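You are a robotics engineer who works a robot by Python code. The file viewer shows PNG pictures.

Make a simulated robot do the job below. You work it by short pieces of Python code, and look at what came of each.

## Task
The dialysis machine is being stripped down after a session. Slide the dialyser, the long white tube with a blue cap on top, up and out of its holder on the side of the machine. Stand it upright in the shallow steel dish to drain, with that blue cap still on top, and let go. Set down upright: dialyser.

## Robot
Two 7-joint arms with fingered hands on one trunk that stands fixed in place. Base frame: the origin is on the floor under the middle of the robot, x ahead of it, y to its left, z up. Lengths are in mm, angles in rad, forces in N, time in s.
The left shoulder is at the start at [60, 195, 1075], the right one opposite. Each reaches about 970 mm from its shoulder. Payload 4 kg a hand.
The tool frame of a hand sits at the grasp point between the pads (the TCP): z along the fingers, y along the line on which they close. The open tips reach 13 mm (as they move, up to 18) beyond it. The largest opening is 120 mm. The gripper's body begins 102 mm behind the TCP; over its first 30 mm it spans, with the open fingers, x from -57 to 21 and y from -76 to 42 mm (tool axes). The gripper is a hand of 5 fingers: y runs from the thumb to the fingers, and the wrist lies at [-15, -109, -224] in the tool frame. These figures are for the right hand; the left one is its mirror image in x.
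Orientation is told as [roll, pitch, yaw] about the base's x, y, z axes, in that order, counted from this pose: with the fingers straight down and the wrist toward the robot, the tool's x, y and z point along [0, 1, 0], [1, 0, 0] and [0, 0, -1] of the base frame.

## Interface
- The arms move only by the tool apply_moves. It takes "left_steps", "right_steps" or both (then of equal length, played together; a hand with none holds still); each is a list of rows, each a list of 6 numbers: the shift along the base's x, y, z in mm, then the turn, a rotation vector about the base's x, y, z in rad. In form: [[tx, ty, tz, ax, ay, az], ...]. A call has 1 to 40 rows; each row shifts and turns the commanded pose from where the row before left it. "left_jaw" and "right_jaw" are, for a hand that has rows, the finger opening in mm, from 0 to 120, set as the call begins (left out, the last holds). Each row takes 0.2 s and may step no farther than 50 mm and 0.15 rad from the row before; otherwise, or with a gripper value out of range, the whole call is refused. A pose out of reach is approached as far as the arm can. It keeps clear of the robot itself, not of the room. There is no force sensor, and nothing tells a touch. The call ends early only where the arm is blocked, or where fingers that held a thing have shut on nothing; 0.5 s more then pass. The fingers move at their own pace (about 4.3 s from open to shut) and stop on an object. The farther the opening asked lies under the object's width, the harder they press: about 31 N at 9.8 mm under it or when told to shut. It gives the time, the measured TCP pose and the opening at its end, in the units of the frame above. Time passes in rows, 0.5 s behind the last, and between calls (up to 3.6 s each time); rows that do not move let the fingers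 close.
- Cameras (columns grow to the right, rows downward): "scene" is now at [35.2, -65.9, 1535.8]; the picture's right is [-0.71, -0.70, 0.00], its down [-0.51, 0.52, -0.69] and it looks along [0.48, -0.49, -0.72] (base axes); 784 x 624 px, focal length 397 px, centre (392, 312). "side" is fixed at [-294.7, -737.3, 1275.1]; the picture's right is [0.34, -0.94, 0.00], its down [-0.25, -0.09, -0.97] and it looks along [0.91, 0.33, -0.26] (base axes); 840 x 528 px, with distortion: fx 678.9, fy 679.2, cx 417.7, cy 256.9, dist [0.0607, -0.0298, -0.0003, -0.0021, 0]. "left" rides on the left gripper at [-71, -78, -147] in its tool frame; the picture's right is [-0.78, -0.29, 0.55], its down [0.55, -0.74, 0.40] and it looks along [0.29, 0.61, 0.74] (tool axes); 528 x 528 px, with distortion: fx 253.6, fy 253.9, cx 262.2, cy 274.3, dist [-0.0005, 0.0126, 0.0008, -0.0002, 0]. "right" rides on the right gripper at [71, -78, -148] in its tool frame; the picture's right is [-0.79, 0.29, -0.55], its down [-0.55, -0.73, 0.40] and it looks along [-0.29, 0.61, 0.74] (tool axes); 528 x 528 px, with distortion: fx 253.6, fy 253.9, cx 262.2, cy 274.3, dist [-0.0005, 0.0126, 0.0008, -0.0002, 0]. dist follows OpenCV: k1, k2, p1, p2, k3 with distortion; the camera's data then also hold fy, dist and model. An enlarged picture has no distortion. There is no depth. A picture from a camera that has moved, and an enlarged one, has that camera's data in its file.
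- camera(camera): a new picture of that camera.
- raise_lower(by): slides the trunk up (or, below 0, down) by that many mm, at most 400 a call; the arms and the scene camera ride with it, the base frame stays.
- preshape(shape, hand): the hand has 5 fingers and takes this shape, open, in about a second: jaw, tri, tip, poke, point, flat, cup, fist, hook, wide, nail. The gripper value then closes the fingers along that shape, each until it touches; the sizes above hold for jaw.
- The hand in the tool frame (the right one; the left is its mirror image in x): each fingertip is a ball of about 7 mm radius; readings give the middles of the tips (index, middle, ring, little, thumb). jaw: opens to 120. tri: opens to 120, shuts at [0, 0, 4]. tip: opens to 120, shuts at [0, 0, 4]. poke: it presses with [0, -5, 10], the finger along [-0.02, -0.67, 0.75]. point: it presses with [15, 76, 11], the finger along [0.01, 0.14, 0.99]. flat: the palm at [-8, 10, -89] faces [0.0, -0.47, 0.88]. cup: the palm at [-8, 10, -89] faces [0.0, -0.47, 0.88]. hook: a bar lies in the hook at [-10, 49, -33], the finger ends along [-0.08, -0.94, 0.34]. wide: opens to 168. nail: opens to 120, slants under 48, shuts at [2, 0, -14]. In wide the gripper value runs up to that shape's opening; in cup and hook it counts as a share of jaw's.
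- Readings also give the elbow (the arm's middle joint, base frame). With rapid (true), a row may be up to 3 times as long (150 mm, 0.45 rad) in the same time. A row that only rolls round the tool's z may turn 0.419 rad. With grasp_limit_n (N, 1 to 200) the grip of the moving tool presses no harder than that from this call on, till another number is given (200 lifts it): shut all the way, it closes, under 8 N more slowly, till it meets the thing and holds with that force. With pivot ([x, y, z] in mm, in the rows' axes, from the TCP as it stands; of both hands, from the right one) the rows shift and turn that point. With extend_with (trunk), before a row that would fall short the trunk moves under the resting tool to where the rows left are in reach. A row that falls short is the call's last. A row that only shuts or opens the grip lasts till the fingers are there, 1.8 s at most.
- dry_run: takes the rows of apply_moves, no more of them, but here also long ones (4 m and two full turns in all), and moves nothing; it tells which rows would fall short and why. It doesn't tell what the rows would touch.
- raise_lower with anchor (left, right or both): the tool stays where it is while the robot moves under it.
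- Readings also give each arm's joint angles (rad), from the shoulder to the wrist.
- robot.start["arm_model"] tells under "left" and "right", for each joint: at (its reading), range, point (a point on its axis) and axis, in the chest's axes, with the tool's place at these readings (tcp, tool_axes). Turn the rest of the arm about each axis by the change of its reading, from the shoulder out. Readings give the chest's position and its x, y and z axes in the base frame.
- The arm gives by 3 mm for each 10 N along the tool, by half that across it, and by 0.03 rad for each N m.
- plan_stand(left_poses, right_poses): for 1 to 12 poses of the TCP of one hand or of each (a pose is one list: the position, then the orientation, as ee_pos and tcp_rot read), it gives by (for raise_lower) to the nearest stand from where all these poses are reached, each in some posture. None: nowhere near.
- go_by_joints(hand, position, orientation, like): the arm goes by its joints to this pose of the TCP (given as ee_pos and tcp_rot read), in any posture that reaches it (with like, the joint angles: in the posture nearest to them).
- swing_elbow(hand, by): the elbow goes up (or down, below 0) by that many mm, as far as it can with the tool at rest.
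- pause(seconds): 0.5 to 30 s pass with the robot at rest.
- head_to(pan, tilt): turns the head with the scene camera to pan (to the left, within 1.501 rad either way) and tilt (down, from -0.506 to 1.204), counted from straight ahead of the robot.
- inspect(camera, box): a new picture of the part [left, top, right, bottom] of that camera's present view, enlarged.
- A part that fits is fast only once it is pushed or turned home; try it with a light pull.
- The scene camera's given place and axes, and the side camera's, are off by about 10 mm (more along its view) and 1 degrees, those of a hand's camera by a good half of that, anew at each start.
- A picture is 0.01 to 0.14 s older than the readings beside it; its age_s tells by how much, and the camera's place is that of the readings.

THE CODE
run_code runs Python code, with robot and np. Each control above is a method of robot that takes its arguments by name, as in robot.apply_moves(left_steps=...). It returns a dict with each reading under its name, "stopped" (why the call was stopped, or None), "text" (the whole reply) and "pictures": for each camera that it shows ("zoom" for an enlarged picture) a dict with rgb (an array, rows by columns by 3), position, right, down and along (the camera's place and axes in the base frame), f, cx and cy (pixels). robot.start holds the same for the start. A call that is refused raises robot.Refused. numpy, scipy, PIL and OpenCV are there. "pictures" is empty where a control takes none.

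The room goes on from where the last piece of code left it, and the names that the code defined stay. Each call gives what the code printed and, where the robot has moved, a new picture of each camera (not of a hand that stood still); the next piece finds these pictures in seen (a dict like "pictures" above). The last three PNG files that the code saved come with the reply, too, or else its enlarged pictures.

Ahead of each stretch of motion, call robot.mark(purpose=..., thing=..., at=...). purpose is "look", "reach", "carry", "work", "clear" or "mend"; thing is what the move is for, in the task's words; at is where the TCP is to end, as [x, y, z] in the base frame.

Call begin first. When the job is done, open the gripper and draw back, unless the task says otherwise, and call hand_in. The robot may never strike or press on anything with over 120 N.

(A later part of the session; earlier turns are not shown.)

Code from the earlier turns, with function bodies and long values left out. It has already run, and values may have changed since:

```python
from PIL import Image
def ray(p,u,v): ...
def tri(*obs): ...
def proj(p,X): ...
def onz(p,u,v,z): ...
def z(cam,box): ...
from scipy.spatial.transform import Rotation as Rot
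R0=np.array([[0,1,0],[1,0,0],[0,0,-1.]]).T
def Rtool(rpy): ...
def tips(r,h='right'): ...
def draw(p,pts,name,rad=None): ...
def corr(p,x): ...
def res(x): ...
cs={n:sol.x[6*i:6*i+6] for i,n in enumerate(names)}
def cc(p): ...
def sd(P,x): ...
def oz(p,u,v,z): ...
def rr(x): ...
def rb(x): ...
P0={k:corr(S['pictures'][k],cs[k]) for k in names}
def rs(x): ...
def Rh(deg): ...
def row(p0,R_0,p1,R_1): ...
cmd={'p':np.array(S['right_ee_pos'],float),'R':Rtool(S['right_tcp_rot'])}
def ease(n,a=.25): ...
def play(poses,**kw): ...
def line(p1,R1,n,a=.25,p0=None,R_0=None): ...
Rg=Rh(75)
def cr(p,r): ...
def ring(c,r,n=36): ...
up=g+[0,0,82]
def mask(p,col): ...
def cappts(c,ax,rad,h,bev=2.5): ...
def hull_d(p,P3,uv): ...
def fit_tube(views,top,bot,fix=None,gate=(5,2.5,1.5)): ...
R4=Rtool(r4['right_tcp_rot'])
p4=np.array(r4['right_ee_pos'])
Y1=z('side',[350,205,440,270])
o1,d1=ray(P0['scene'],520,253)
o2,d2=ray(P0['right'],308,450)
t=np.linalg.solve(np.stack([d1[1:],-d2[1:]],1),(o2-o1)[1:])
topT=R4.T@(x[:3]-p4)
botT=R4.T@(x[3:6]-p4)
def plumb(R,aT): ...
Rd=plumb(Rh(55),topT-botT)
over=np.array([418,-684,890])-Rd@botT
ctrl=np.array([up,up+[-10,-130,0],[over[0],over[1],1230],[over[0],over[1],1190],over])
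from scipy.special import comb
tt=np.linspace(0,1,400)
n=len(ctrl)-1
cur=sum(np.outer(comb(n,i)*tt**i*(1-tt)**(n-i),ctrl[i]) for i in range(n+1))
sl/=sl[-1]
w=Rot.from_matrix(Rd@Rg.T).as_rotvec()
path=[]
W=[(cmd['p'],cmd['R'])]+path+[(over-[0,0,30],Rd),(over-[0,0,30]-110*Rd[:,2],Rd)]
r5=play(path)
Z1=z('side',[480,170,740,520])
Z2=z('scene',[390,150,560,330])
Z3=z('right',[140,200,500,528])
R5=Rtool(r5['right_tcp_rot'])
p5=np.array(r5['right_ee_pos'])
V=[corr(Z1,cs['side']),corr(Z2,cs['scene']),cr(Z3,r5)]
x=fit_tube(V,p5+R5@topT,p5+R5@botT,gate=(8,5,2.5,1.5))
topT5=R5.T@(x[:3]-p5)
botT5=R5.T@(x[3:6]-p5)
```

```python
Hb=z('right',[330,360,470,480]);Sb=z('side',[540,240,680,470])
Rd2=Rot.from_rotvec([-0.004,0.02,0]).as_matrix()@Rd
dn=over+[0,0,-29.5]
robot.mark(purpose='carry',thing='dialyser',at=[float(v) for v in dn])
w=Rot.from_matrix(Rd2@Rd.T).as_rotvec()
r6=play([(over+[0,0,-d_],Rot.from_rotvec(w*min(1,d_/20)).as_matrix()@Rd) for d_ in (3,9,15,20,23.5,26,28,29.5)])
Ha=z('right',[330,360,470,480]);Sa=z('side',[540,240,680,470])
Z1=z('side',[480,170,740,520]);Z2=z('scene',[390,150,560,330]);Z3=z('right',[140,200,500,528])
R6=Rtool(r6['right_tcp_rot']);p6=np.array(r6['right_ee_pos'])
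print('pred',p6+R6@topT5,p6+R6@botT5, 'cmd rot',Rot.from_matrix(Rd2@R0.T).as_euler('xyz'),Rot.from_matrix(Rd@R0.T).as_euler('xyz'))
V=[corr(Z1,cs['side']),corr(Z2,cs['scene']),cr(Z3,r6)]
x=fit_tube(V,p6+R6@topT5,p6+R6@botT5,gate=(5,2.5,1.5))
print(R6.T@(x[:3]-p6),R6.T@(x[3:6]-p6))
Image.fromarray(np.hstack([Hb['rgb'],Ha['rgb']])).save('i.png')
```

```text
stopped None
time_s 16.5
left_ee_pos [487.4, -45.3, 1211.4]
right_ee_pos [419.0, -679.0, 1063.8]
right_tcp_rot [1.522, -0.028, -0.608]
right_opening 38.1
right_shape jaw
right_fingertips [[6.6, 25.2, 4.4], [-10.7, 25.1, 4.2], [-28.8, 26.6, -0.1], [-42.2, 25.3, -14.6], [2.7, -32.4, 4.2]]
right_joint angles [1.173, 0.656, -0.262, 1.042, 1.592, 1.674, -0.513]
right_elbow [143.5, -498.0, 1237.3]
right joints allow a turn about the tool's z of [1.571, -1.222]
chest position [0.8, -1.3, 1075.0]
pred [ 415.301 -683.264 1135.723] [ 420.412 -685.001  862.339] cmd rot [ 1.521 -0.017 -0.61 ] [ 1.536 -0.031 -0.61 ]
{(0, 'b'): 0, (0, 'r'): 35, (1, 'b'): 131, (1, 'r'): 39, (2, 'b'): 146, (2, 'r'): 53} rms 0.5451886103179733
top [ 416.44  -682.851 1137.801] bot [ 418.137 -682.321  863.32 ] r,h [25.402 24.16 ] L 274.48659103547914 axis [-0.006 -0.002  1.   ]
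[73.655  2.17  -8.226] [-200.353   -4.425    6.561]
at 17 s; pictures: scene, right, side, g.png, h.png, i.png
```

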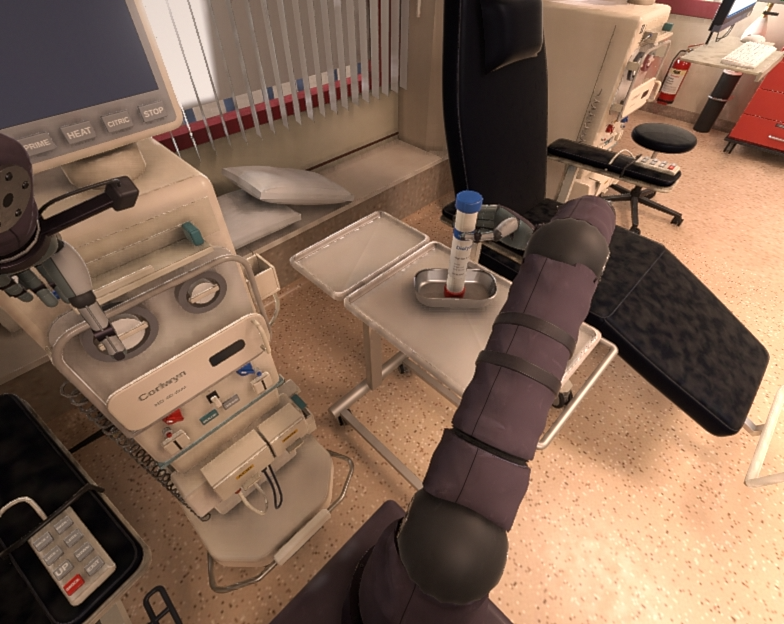

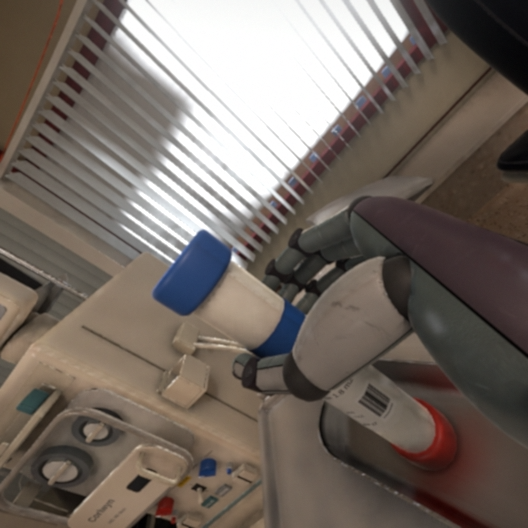

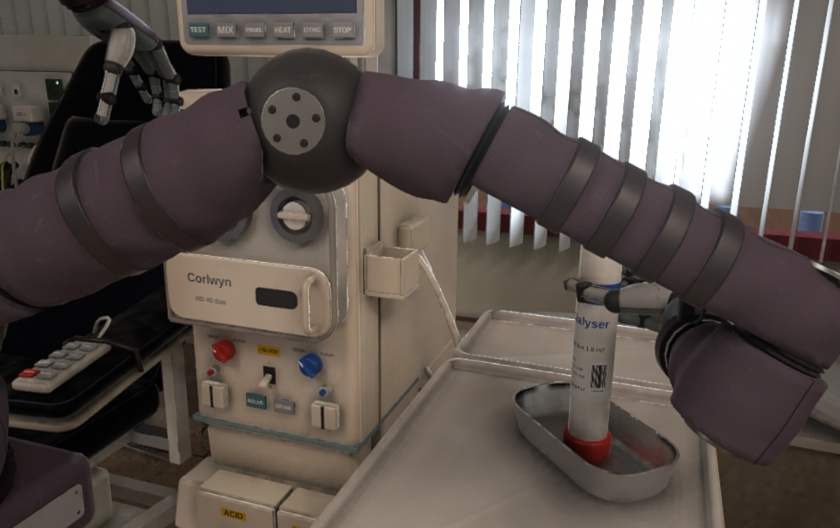

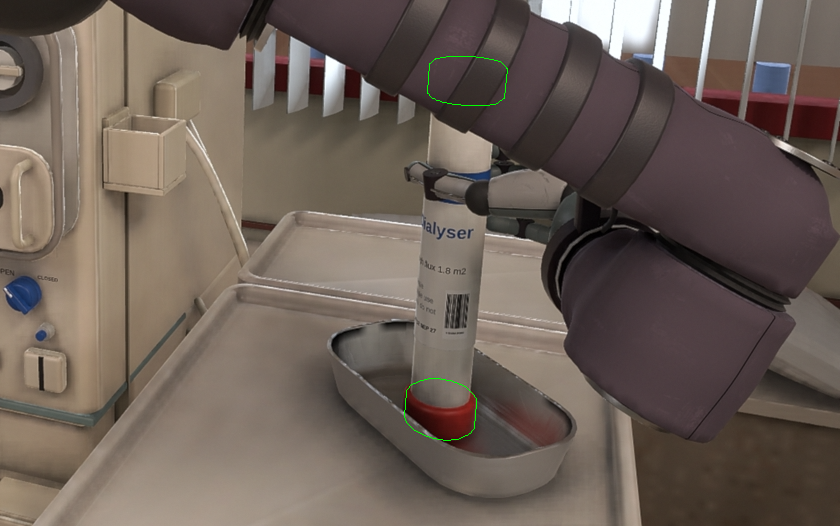

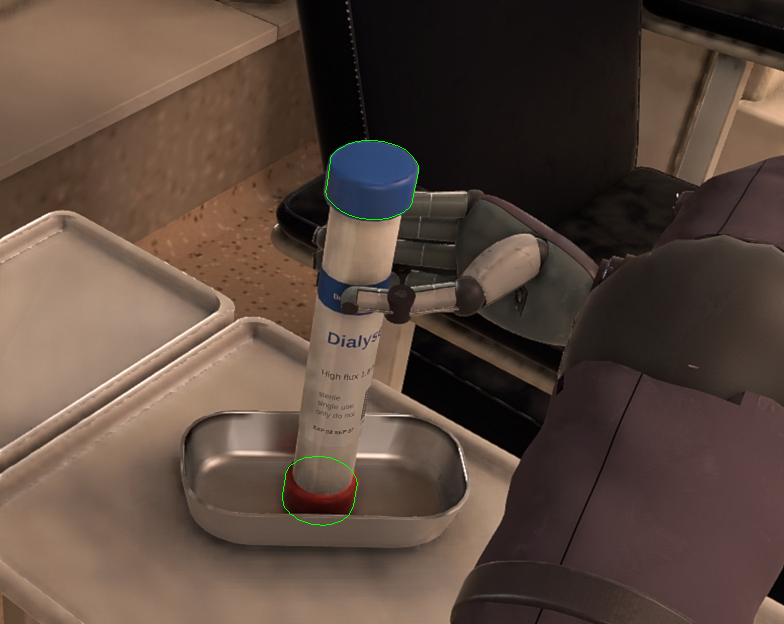

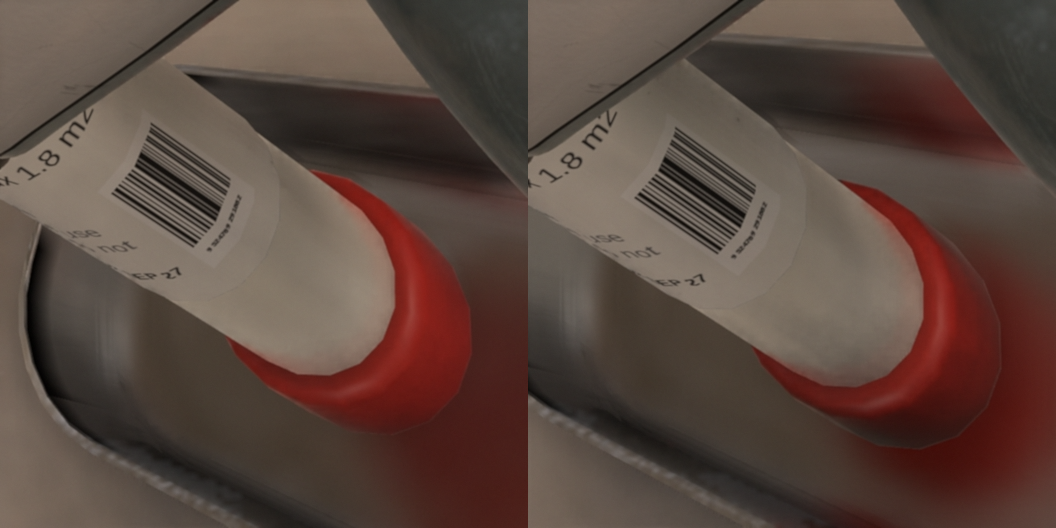

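```python
zb=Rd2[:,2].copy();zb[2]=0;zb/=np.linalg.norm(zb)
back=dn-125*zb+[0,0,30]
robot.mark(purpose='clear',thing='dialyser',at=[float(v) for v in back])
r7=play([(dn,Rd2)],right_jaw=85)
Z1=z('side',[480,170,740,520]);Z2=z('scene',[390,150,560,330]);Z3=z('right',[140,200,500,528])
V=[corr(Z1,cs['side']),corr(Z2,cs['scene']),cr(Z3,r7)]
x=fit_tube(V,x[:3],x[3:6],gate=(5,2.5,1.5))
print(robot.dry_run(right_steps=[[float(v) for v in row(dn,Rd2,back,Rd2)]])['text'])
```

```text
stopped None
time_s 17.7
left_ee_pos [487.6, -45.7, 1211.4]
right_ee_pos [418.8, -677.9, 1061.1]
right_tcp_rot [1.523, -0.02, -0.61]
right_opening 86.4
right_shape jaw
right_fingertips [[5.7, 49.8, 4.5], [-11.2, 48.6, 4.8], [-28.2, 50.2, -0.3], [-42.4, 52.6, -14.5], [0.3, -50.5, 4.1]]
right_joint angles [1.173, 0.658, -0.264, 1.047, 1.588, 1.672, -0.515]
right_elbow [143.5, -498.0, 1237.3]
right joints allow a turn about the tool's z of [1.571, -1.222]
chest position [1.1, -1.7, 1074.8]
{(0, 'b'): 0, (0, 'r'): 45, (1, 'b'): 131, (1, 'r'): 36, (2, 'b'): 147, (2, 'r'): 51} rms 0.5947456385729601
top [ 415.666 -682.788 1138.642] bot [ 416.964 -681.095  863.004] r,h [25.216 24.33 ] L 275.6469096994859 axis [-0.005 -0.006  1.   ]
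every row is in reach
right fingertips at the last pose, as now bent (base frame): [[390.0, -805.0, 1097.0], [390.0, -806.0, 1080.0], [388.0, -811.0, 1063.0], [381.0, -826.0, 1050.0], [308.0, -748.0, 1089.0]]
at 18 s; pictures: scene, right, side, g.png, h.png, i.png
```

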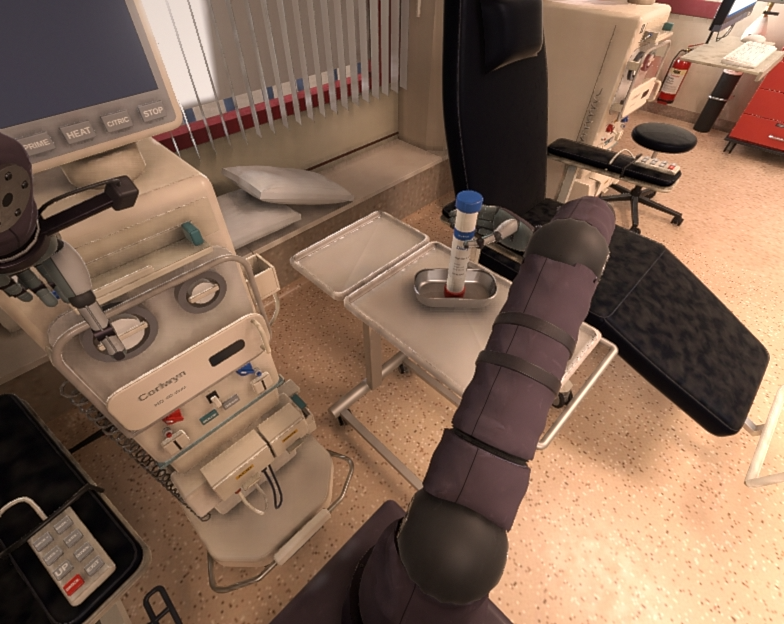

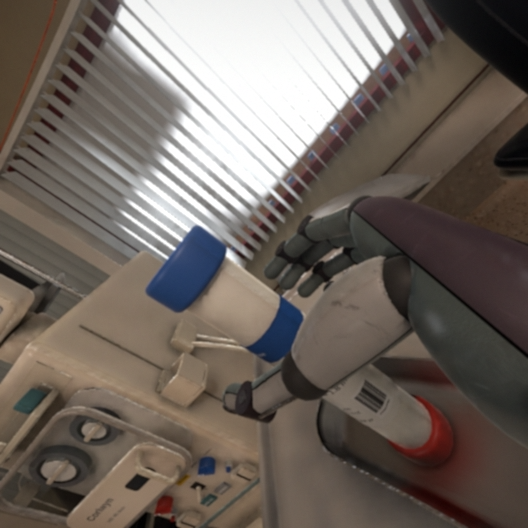

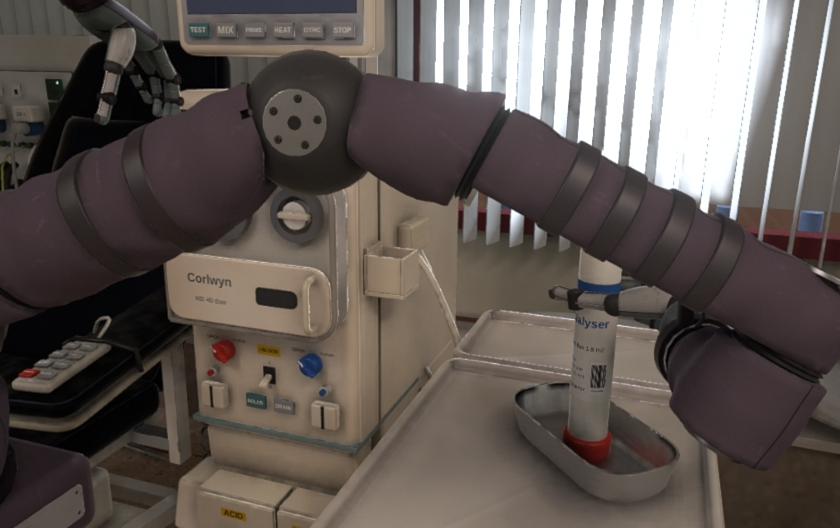

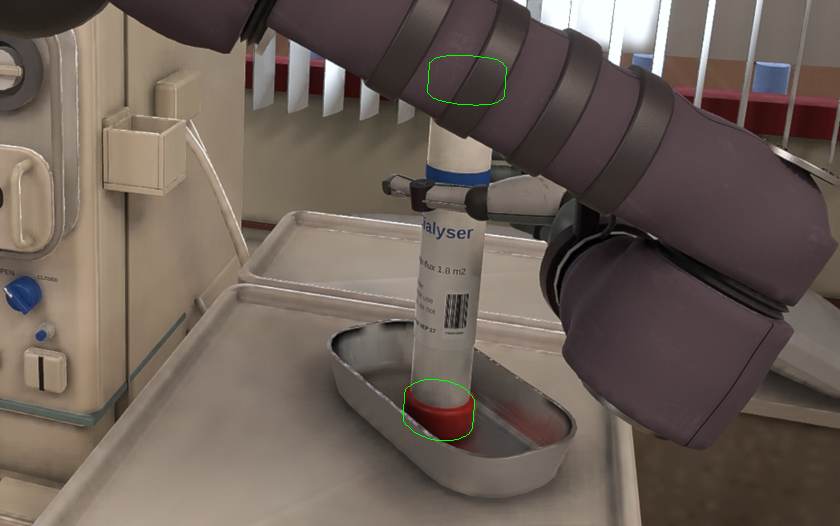

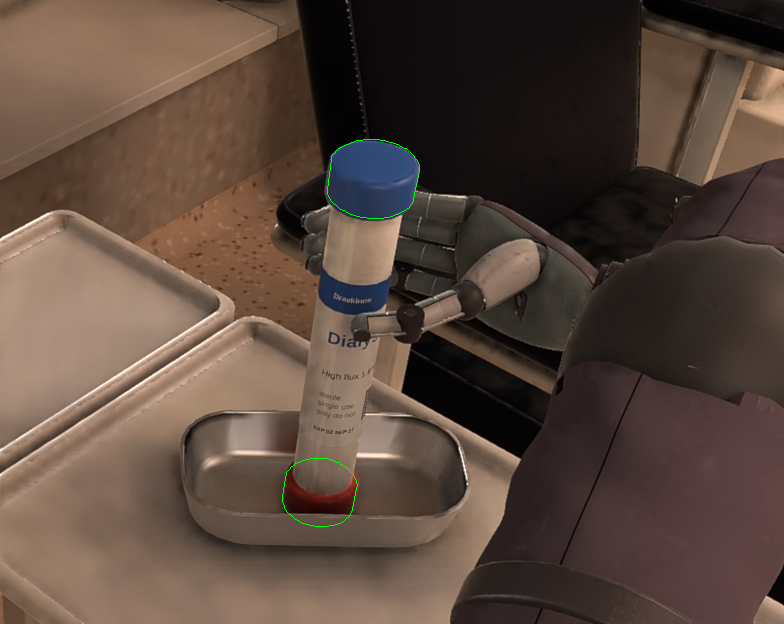

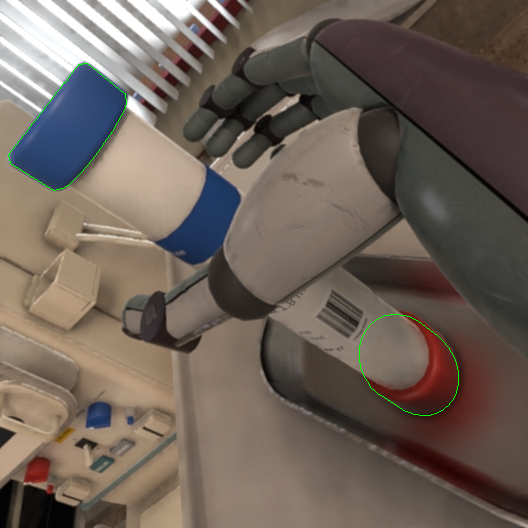

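```python
robot.mark(purpose='clear',thing='dialyser',at=[float(v) for v in back])
r8=play(line(back,Rd2,8))
Z1=z('side',[480,170,740,520]);Z2=z('scene',[390,150,560,330]);Z3=z('right',[60,230,420,528])
V=[corr(Z1,cs['side']),corr(Z2,cs['scene']),cr(Z3,r8)]
x=fit_tube(V,x[:3],x[3:6],gate=(5,2.5,1.5))
```

```text
stopped None
time_s 20.4
left_ee_pos [487.7, -45.5, 1211.2]
right_ee_pos [348.4, -782.3, 1090.3]
right_tcp_rot [1.516, -0.019, -0.614]
right_opening 86.3
right_shape jaw
right_fingertips [[5.7, 49.8, 4.5], [-11.2, 48.6, 4.8], [-28.2, 50.2, -0.3], [-42.4, 52.6, -14.5], [0.3, -50.5, 4.1]]
right_joint angles [1.449, 1.077, -0.342, 0.072, 1.852, 1.792, 0.023]
right_elbow [87.3, -547.3, 1089.3]
right joints allow a turn about the tool's z of [0.349, 0.0]
chest position [1.5, -3.0, 1072.2]
{(0, 'b'): 104, (0, 'r'): 45, (1, 'b'): 132, (1, 'r'): 38, (2, 'b'): 95, (2, 'r'): 25} rms 0.6539100348986449
top [ 415.243 -682.096 1137.523] bot [ 416.819 -681.025  864.884] r,h [25.335 24.085] L 272.6461209047296 axis [-0.006 -0.004  1.   ]
at 20 s; pictures: scene, right, side, g.png, h.png, i.png
```

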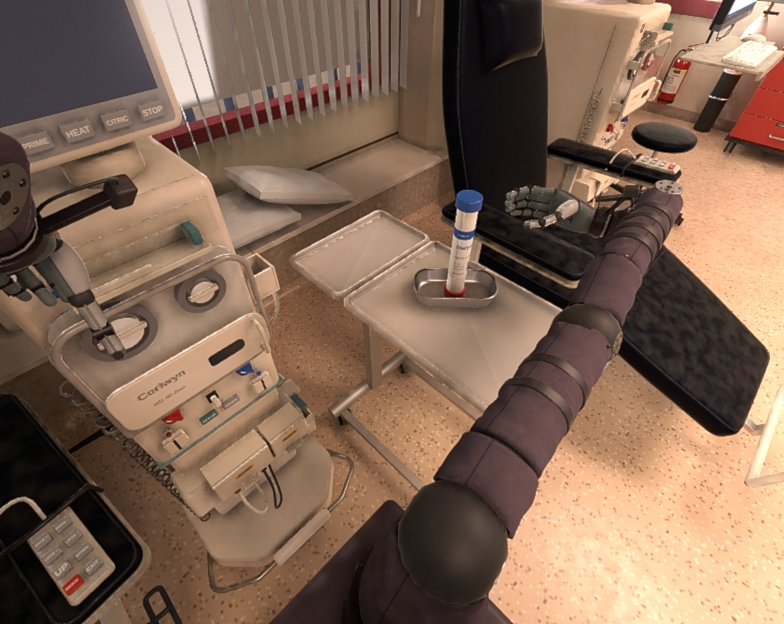

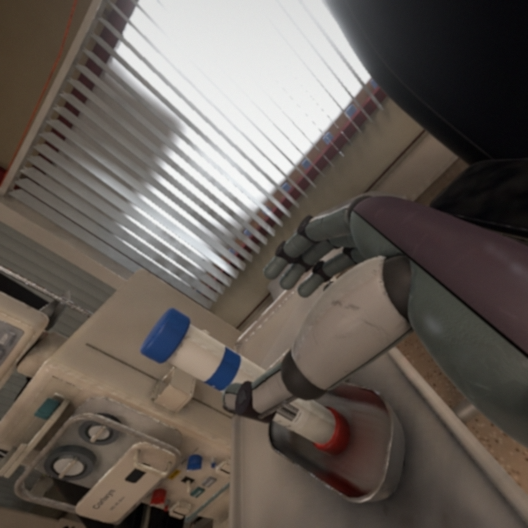

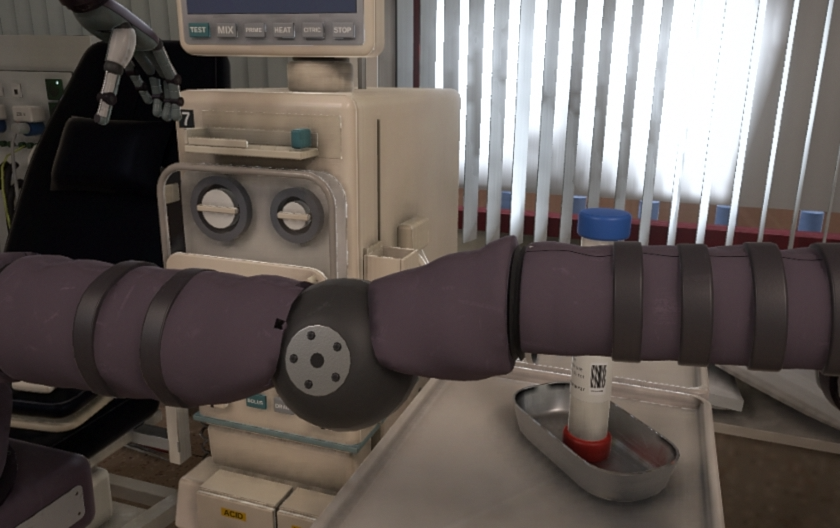

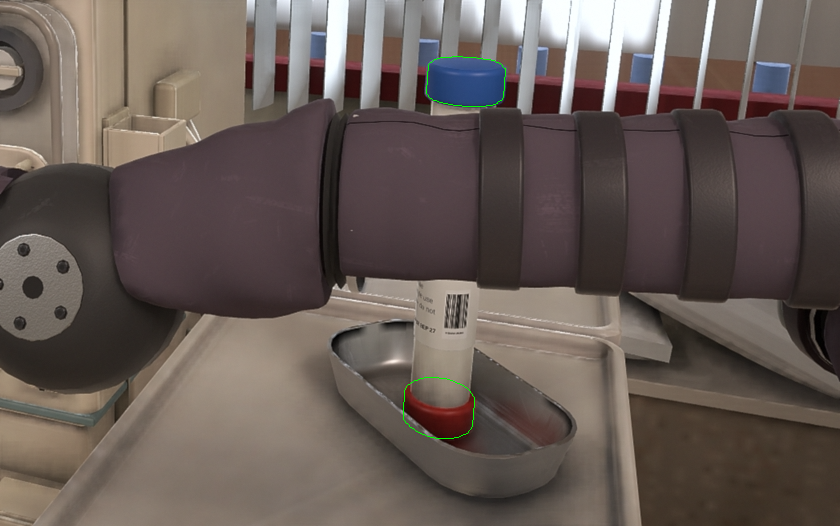

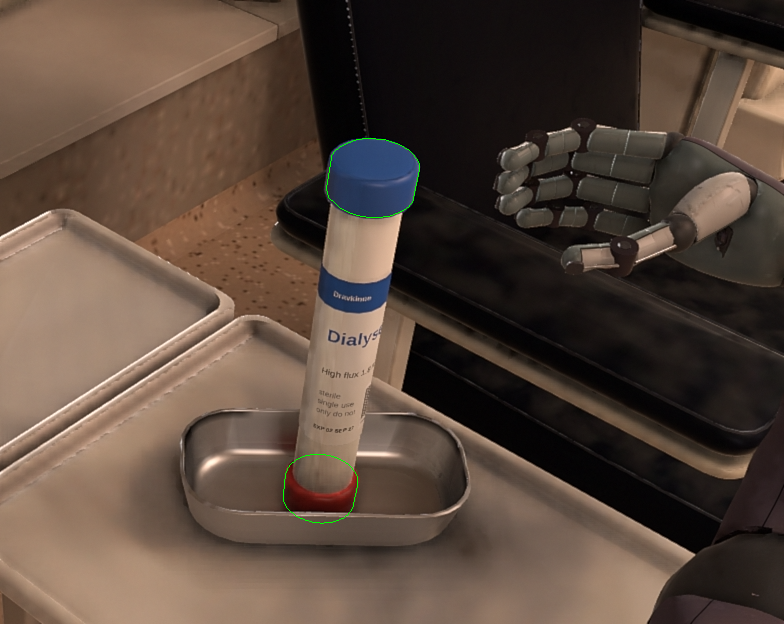

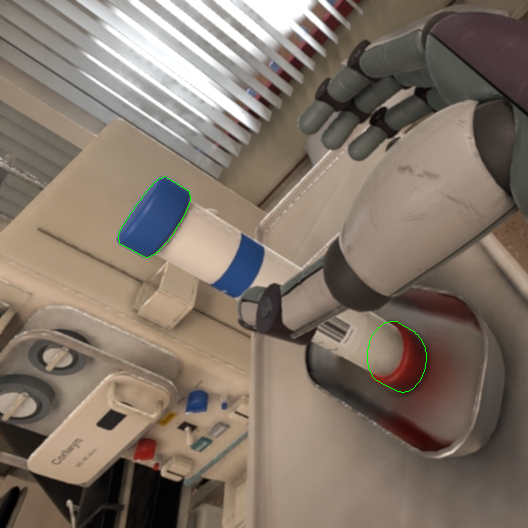

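Request:
hand_in()

```text
Handed in.
```

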